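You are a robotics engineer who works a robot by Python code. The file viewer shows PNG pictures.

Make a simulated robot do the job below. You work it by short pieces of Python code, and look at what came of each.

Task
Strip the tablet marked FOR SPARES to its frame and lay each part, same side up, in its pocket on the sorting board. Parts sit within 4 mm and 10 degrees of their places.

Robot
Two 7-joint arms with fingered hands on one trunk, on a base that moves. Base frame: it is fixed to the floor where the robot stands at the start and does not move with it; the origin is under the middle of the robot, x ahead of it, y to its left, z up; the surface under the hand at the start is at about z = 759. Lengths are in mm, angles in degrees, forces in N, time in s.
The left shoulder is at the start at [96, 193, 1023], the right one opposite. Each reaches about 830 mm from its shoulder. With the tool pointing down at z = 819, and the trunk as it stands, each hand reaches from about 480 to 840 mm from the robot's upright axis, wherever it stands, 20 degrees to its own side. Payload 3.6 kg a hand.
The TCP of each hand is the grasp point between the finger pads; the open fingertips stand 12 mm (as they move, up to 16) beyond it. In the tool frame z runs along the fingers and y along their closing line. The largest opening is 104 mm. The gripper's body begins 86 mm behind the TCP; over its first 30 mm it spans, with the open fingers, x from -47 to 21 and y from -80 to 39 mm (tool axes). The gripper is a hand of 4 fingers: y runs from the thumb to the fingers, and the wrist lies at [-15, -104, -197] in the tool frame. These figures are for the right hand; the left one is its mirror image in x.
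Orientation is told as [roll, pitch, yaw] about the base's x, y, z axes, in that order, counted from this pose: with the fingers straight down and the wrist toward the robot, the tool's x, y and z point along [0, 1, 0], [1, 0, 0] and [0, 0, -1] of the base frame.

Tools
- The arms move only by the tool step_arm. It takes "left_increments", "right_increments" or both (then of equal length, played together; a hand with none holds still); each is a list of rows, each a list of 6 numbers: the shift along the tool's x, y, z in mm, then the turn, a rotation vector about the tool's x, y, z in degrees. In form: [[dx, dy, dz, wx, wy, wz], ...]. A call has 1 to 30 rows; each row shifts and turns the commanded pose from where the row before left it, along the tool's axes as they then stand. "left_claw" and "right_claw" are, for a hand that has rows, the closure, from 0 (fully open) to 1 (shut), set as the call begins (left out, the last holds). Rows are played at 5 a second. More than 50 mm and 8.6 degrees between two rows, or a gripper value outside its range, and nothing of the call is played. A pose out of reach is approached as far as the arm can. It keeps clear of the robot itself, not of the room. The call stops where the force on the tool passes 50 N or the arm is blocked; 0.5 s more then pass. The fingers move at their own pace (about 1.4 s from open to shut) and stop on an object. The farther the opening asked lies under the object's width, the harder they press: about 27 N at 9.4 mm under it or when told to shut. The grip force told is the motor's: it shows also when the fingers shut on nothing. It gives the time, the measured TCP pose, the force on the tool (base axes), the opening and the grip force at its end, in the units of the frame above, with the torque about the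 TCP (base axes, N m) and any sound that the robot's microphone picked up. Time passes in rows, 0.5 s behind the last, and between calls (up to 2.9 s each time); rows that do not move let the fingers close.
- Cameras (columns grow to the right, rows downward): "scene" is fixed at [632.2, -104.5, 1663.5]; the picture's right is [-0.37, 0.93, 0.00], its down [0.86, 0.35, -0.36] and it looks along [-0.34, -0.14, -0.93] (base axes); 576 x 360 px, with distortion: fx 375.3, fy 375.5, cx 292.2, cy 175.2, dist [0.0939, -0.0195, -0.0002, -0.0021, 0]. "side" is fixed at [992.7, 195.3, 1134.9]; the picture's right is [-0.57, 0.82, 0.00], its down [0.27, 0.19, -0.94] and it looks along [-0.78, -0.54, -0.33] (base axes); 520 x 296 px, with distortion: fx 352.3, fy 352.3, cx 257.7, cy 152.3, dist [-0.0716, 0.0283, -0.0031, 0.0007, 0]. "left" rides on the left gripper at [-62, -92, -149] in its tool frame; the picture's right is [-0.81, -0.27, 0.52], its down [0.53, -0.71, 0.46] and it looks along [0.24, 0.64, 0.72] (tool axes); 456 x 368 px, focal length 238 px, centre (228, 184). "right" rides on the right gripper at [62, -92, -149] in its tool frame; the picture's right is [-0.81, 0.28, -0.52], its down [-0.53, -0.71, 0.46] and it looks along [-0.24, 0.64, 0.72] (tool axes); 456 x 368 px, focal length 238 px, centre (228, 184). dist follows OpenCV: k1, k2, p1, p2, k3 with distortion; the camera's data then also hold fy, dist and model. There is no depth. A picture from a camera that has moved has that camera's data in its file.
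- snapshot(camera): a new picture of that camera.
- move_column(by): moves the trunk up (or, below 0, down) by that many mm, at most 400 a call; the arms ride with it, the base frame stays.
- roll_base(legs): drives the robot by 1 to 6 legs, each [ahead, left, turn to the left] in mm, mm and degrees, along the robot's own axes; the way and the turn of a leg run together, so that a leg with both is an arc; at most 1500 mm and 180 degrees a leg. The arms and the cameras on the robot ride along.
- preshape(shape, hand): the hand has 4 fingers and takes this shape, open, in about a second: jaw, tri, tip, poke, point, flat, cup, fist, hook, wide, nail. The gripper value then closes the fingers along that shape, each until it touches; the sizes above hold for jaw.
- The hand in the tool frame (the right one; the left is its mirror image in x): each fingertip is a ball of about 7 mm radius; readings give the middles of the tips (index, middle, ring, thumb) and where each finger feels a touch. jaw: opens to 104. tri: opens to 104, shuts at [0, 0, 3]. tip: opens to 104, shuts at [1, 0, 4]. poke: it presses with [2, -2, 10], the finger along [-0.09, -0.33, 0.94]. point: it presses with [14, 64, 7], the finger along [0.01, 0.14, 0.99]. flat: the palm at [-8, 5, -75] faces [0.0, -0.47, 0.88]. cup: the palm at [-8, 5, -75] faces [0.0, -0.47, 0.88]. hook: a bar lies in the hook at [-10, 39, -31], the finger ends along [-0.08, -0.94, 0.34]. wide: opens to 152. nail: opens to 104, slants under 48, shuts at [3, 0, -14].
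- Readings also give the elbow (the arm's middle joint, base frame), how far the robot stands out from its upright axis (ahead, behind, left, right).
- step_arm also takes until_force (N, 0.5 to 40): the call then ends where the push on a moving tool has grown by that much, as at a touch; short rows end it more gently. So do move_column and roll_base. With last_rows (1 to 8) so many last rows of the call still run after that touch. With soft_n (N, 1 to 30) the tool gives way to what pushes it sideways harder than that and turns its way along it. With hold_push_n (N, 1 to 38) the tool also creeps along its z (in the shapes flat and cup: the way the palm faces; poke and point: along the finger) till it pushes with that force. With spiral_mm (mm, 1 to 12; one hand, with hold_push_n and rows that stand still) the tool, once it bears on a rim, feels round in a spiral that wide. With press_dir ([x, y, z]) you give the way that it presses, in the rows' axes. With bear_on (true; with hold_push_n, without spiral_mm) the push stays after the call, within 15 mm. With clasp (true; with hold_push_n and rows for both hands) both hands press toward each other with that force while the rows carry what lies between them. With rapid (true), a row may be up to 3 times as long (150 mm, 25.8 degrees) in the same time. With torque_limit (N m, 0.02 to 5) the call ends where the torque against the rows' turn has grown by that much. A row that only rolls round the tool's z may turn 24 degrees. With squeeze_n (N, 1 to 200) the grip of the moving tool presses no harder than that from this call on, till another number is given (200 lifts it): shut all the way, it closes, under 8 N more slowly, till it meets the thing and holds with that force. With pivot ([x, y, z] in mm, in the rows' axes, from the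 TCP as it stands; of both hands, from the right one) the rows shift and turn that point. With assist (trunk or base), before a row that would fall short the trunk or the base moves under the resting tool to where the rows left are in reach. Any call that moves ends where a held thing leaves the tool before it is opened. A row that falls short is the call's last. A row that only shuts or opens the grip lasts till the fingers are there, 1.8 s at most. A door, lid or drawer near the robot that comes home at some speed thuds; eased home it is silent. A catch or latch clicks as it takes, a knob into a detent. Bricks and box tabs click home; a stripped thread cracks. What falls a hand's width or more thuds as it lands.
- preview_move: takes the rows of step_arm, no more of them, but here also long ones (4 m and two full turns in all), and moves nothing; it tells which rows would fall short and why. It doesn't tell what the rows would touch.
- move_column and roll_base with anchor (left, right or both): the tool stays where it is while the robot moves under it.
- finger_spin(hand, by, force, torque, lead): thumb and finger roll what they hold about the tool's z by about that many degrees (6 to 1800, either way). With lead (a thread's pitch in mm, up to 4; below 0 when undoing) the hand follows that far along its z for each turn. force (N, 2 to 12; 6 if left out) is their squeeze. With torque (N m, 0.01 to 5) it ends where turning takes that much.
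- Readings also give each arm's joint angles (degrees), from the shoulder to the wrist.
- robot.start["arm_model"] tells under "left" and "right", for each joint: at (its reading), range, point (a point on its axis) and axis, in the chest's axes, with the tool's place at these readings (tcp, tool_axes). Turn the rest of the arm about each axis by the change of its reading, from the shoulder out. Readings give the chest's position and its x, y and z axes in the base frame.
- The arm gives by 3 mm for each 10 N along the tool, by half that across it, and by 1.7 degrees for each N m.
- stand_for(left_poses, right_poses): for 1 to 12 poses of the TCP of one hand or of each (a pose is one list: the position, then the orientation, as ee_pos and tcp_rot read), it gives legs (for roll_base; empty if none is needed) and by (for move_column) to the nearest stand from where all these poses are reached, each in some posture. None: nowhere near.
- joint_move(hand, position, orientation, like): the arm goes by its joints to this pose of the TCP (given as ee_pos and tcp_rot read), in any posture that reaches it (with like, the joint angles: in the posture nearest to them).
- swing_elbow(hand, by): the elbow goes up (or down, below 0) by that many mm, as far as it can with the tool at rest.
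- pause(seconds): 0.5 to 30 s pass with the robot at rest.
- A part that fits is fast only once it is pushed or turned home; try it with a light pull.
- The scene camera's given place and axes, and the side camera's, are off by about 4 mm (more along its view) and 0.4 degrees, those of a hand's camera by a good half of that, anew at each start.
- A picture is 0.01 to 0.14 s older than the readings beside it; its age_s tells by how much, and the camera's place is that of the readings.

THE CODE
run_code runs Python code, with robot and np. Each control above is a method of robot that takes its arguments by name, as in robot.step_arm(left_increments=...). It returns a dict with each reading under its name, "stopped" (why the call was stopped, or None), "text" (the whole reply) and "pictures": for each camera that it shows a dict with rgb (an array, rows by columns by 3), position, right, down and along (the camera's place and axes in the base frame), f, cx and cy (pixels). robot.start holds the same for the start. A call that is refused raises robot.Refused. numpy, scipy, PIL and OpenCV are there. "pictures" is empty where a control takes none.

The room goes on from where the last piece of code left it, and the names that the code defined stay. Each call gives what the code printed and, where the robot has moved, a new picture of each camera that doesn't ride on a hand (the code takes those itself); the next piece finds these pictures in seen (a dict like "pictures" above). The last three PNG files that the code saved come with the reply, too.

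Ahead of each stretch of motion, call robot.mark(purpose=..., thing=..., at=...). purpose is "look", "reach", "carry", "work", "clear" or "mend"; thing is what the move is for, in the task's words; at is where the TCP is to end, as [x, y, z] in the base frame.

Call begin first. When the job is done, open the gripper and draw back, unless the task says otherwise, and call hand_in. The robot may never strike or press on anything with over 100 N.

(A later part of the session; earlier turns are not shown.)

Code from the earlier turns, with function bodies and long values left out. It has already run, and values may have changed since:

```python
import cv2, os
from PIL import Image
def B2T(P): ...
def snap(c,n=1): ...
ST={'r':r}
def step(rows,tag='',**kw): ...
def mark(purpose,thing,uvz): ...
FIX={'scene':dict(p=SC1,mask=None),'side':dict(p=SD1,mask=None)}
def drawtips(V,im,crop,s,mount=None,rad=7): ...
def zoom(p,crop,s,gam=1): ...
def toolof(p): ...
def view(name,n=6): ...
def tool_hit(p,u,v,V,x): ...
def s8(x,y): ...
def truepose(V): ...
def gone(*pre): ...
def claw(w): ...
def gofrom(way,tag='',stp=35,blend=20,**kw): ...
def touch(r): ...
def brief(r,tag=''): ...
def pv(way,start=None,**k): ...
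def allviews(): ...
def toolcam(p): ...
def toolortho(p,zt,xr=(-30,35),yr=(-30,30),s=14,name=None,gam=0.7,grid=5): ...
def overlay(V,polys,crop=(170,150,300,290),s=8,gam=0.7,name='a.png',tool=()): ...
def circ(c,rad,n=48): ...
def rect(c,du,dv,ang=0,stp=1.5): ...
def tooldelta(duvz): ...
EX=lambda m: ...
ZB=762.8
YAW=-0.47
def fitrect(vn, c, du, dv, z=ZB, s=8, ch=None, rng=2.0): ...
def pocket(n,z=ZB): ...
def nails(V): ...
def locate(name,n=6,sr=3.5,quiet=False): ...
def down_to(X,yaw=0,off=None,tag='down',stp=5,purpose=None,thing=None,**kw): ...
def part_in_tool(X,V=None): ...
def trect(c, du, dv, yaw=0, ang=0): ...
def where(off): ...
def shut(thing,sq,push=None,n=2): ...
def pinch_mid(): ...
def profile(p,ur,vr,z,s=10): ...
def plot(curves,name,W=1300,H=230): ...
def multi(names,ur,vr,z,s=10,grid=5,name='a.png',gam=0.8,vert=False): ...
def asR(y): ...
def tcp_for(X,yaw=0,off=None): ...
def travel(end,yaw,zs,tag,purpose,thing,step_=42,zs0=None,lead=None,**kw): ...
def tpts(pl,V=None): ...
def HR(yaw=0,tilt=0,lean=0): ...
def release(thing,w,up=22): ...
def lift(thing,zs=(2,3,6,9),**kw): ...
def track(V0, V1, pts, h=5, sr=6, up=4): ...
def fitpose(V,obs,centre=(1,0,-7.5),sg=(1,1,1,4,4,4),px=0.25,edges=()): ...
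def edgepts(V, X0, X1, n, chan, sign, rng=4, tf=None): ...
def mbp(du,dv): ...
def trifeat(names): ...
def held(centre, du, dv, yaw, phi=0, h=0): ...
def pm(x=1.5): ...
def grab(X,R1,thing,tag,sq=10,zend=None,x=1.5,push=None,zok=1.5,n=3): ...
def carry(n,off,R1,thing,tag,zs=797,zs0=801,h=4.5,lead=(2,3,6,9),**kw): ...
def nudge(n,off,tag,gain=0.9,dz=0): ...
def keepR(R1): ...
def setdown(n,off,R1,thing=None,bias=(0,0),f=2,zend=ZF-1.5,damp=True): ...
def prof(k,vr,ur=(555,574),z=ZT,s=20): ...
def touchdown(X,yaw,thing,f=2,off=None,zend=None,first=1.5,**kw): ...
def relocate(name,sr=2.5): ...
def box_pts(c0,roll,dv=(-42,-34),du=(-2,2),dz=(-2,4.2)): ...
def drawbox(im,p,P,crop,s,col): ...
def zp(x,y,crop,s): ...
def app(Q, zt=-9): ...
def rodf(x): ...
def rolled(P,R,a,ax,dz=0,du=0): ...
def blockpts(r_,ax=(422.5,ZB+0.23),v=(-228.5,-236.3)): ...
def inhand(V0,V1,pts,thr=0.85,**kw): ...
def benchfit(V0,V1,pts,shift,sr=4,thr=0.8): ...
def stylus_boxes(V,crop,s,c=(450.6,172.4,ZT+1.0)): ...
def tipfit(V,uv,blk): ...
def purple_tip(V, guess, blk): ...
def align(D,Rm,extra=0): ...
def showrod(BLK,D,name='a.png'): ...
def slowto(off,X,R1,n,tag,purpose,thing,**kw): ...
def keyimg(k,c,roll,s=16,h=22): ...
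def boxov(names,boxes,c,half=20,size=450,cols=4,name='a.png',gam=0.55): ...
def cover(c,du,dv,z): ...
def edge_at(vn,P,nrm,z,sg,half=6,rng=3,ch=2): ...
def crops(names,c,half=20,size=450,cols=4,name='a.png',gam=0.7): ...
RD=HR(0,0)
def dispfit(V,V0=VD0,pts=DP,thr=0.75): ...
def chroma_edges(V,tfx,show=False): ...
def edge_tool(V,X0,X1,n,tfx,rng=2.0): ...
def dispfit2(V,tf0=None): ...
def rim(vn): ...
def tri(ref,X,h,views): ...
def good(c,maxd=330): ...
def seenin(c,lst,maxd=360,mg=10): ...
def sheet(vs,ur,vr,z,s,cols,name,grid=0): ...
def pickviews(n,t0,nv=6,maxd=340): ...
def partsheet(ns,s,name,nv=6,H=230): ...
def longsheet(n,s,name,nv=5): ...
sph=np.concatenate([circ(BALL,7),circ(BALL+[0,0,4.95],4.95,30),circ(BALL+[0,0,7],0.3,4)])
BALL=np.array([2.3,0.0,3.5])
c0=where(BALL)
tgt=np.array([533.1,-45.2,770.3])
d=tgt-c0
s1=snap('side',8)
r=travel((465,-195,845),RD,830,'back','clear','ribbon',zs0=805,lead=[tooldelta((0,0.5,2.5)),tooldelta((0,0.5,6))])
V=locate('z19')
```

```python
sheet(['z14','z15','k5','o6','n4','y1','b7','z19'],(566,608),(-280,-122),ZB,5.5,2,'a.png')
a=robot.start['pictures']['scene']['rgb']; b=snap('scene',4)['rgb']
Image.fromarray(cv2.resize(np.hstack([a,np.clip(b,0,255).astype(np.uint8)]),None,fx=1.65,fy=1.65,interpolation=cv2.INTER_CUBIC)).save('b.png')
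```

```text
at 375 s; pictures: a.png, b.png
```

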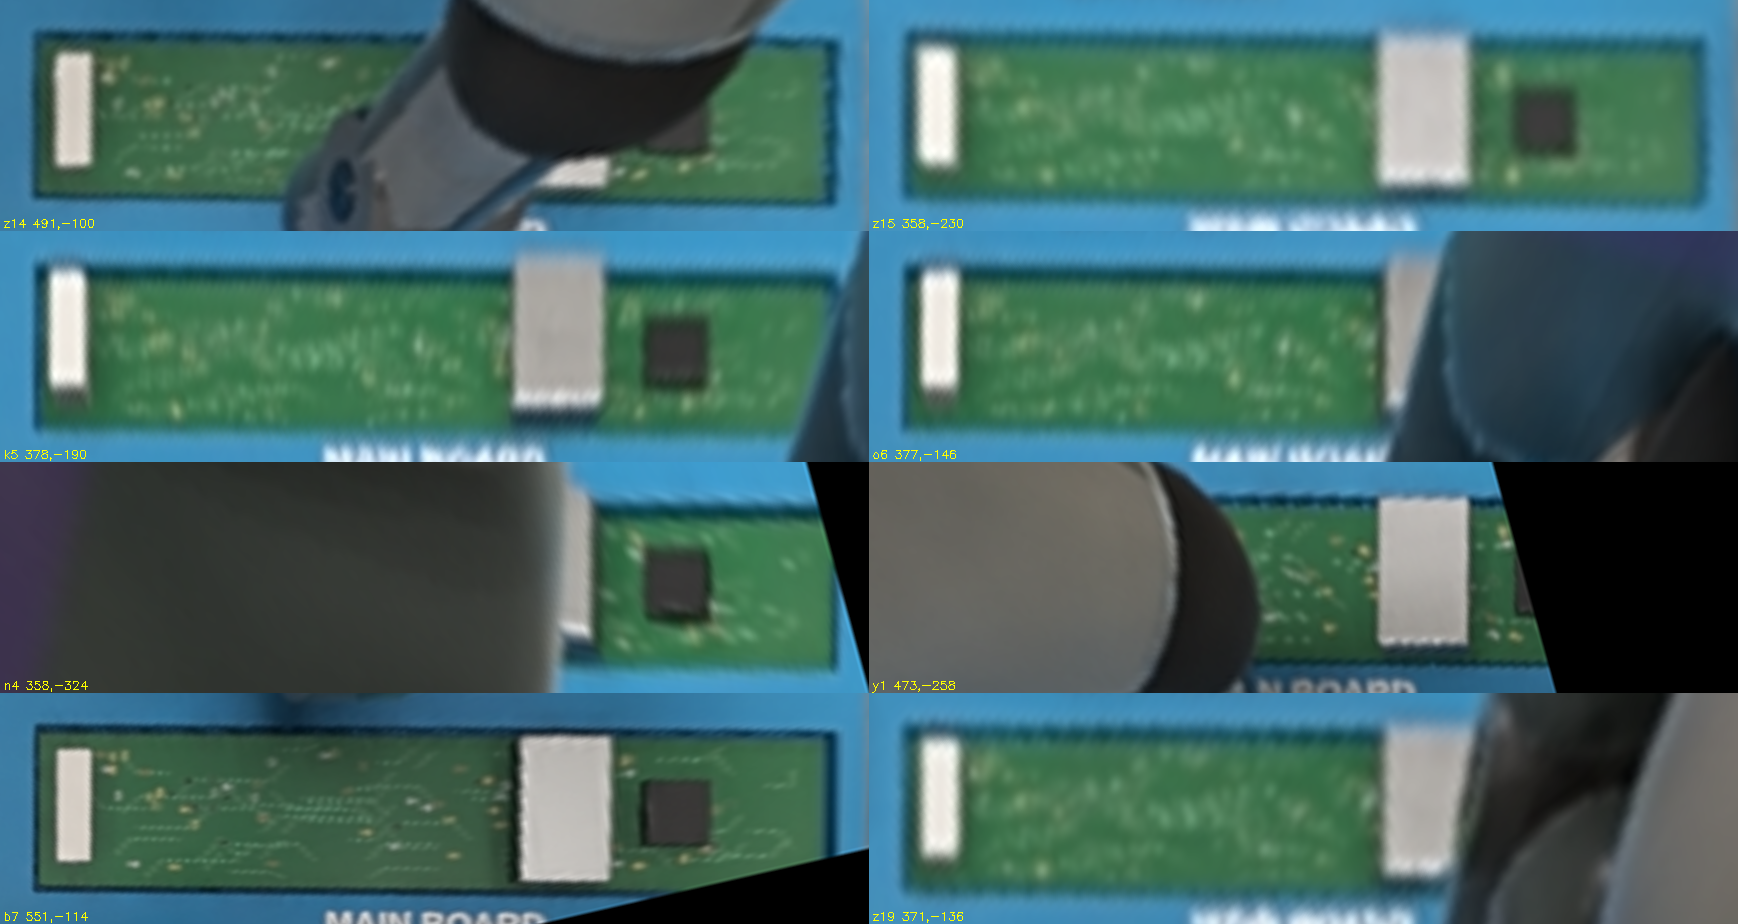

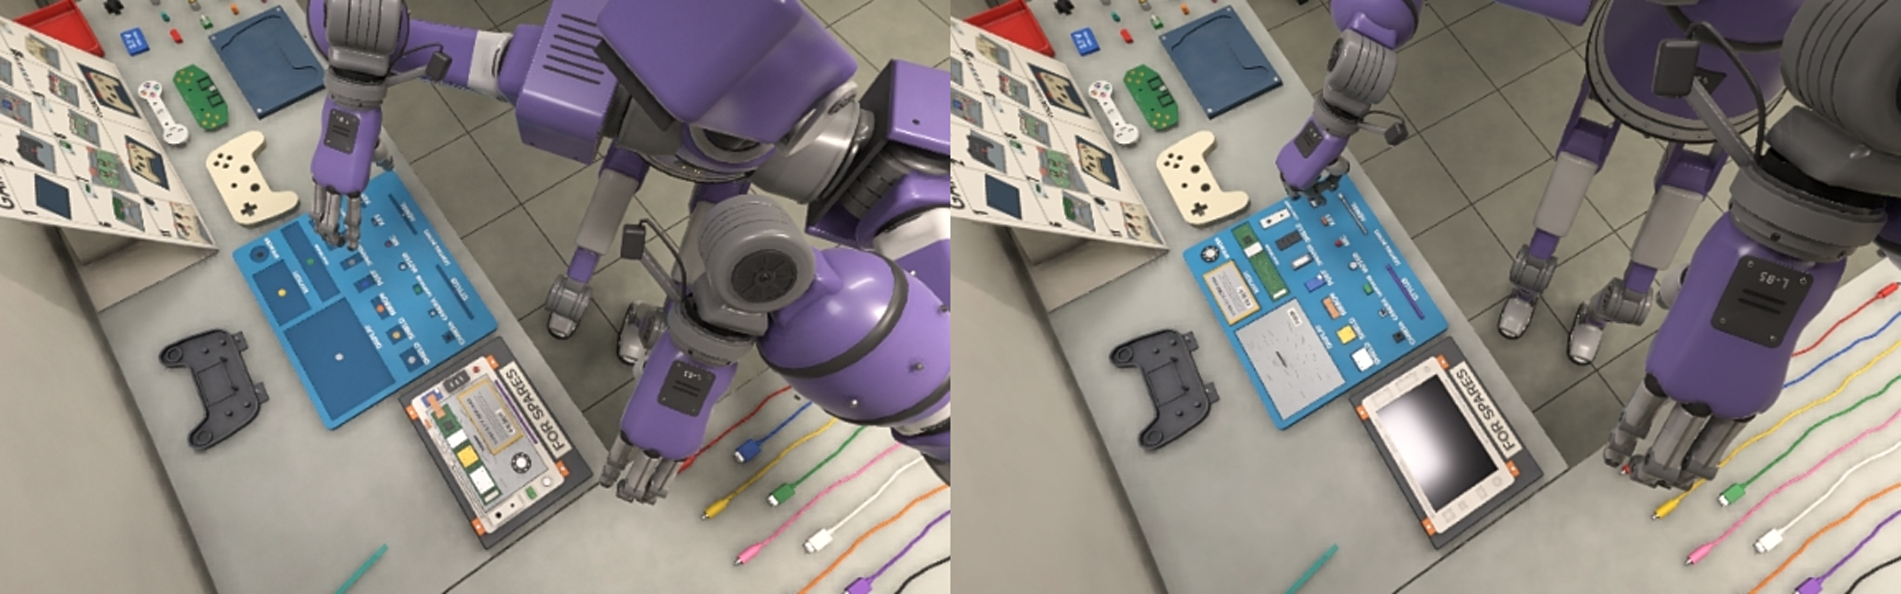

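```python
r=travel((435,-255,910),RD,890,'back','clear','sorting board',zs0=860)
r=robot.preshape(shape='jaw',hand='right'); ST['r']=r; print(r['right_width'],r['left_width'],r['right_ee_pos'])
V=locate('z20')
Image.fromarray(zoom(V['p'],(0,40,456,368),3,1)).save('b.png')
FIX['tmp']=dict(p=snap('scene',8),d=FIX['scene']['d']); multi(['tmp'],(385,700),(-300,320),ZB+2,s=3,grid=0,name='a.png',gam=0.9); FIX.pop('tmp');
```

```text
back t 377.0 uvz [ 436.5 -253.3  910.3] rpy [-0.1  0.  -0.3] F [ 0.5  0.1 -0.3] w 0.0 grip 0.1 tips [2.0, -0.4, 3.6] [6.4, -2.8, -40.8] touch None 
96.9 103.6 [208.3, -459.6, 910.2]
locate z20 n 30 med 0.08 true [ 436.67 -253.48  909.91] [-0.01  0.05 -0.4 ] cam-read [ 436.5 -253.8  909.6] read [ 436.5 -253.2  910.2]
at 380 s; pictures: scene, side, b.png, a.png
```

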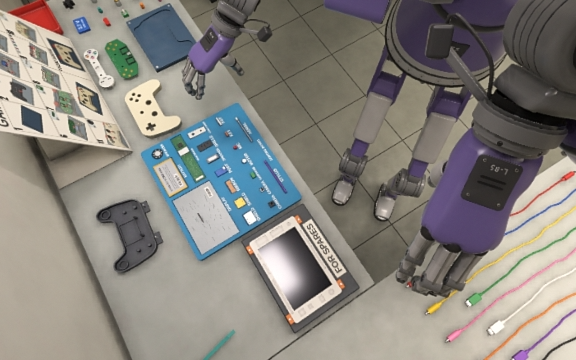

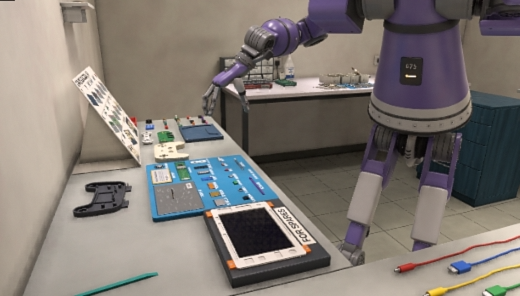

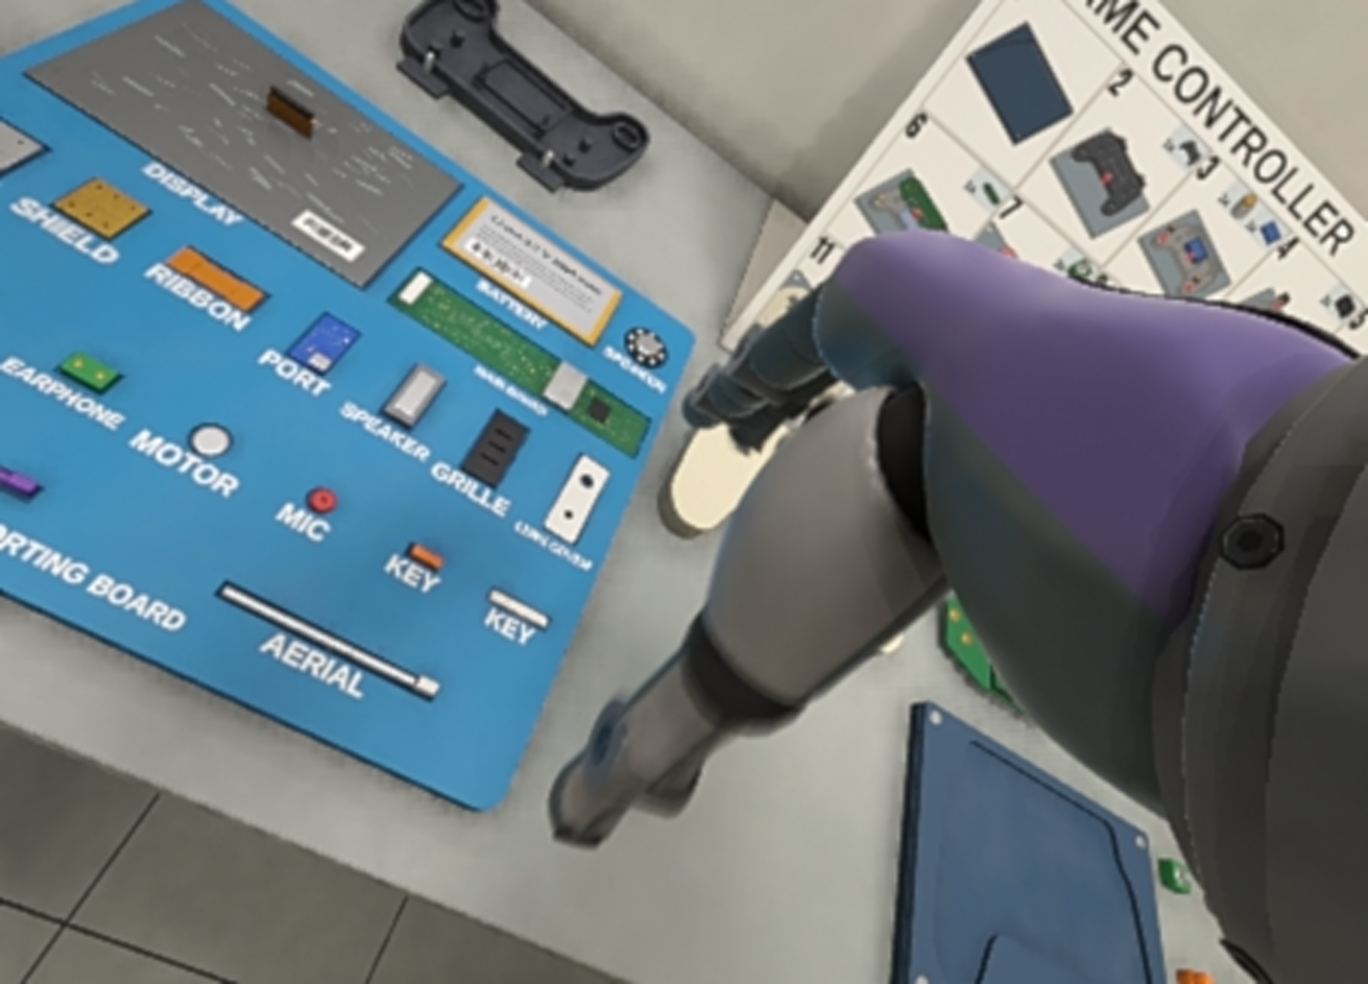

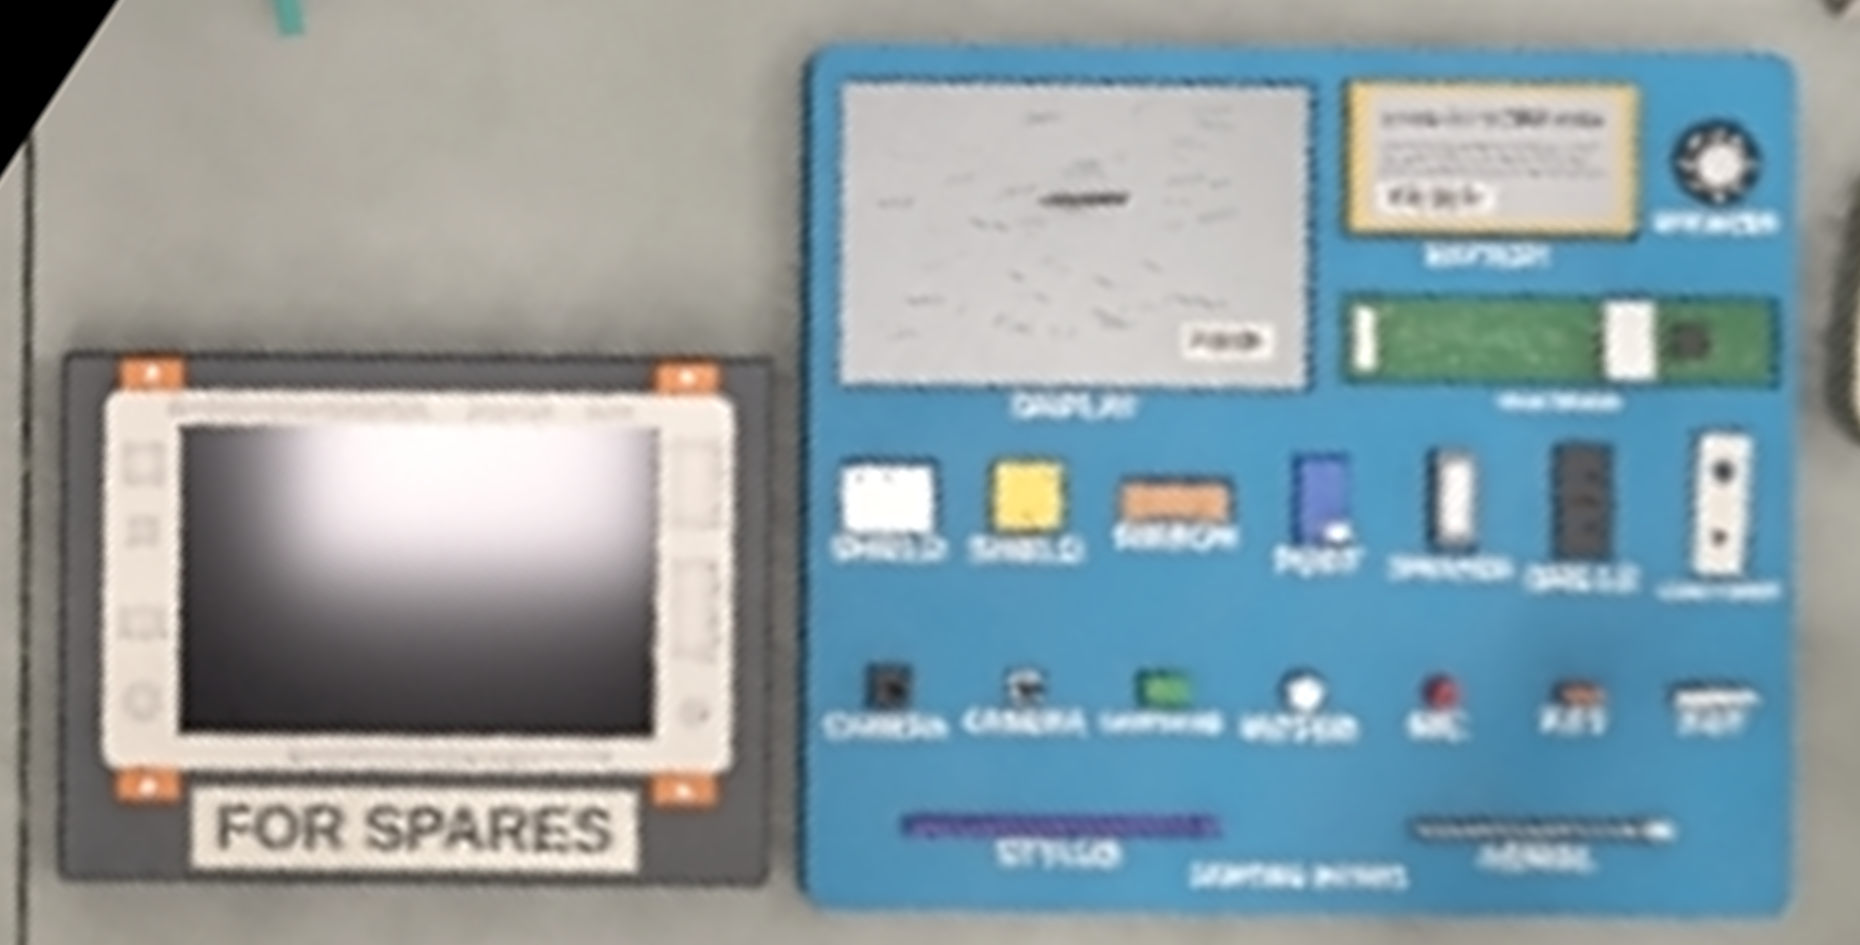

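Request:
hand_in()

```text
Handed in.
```

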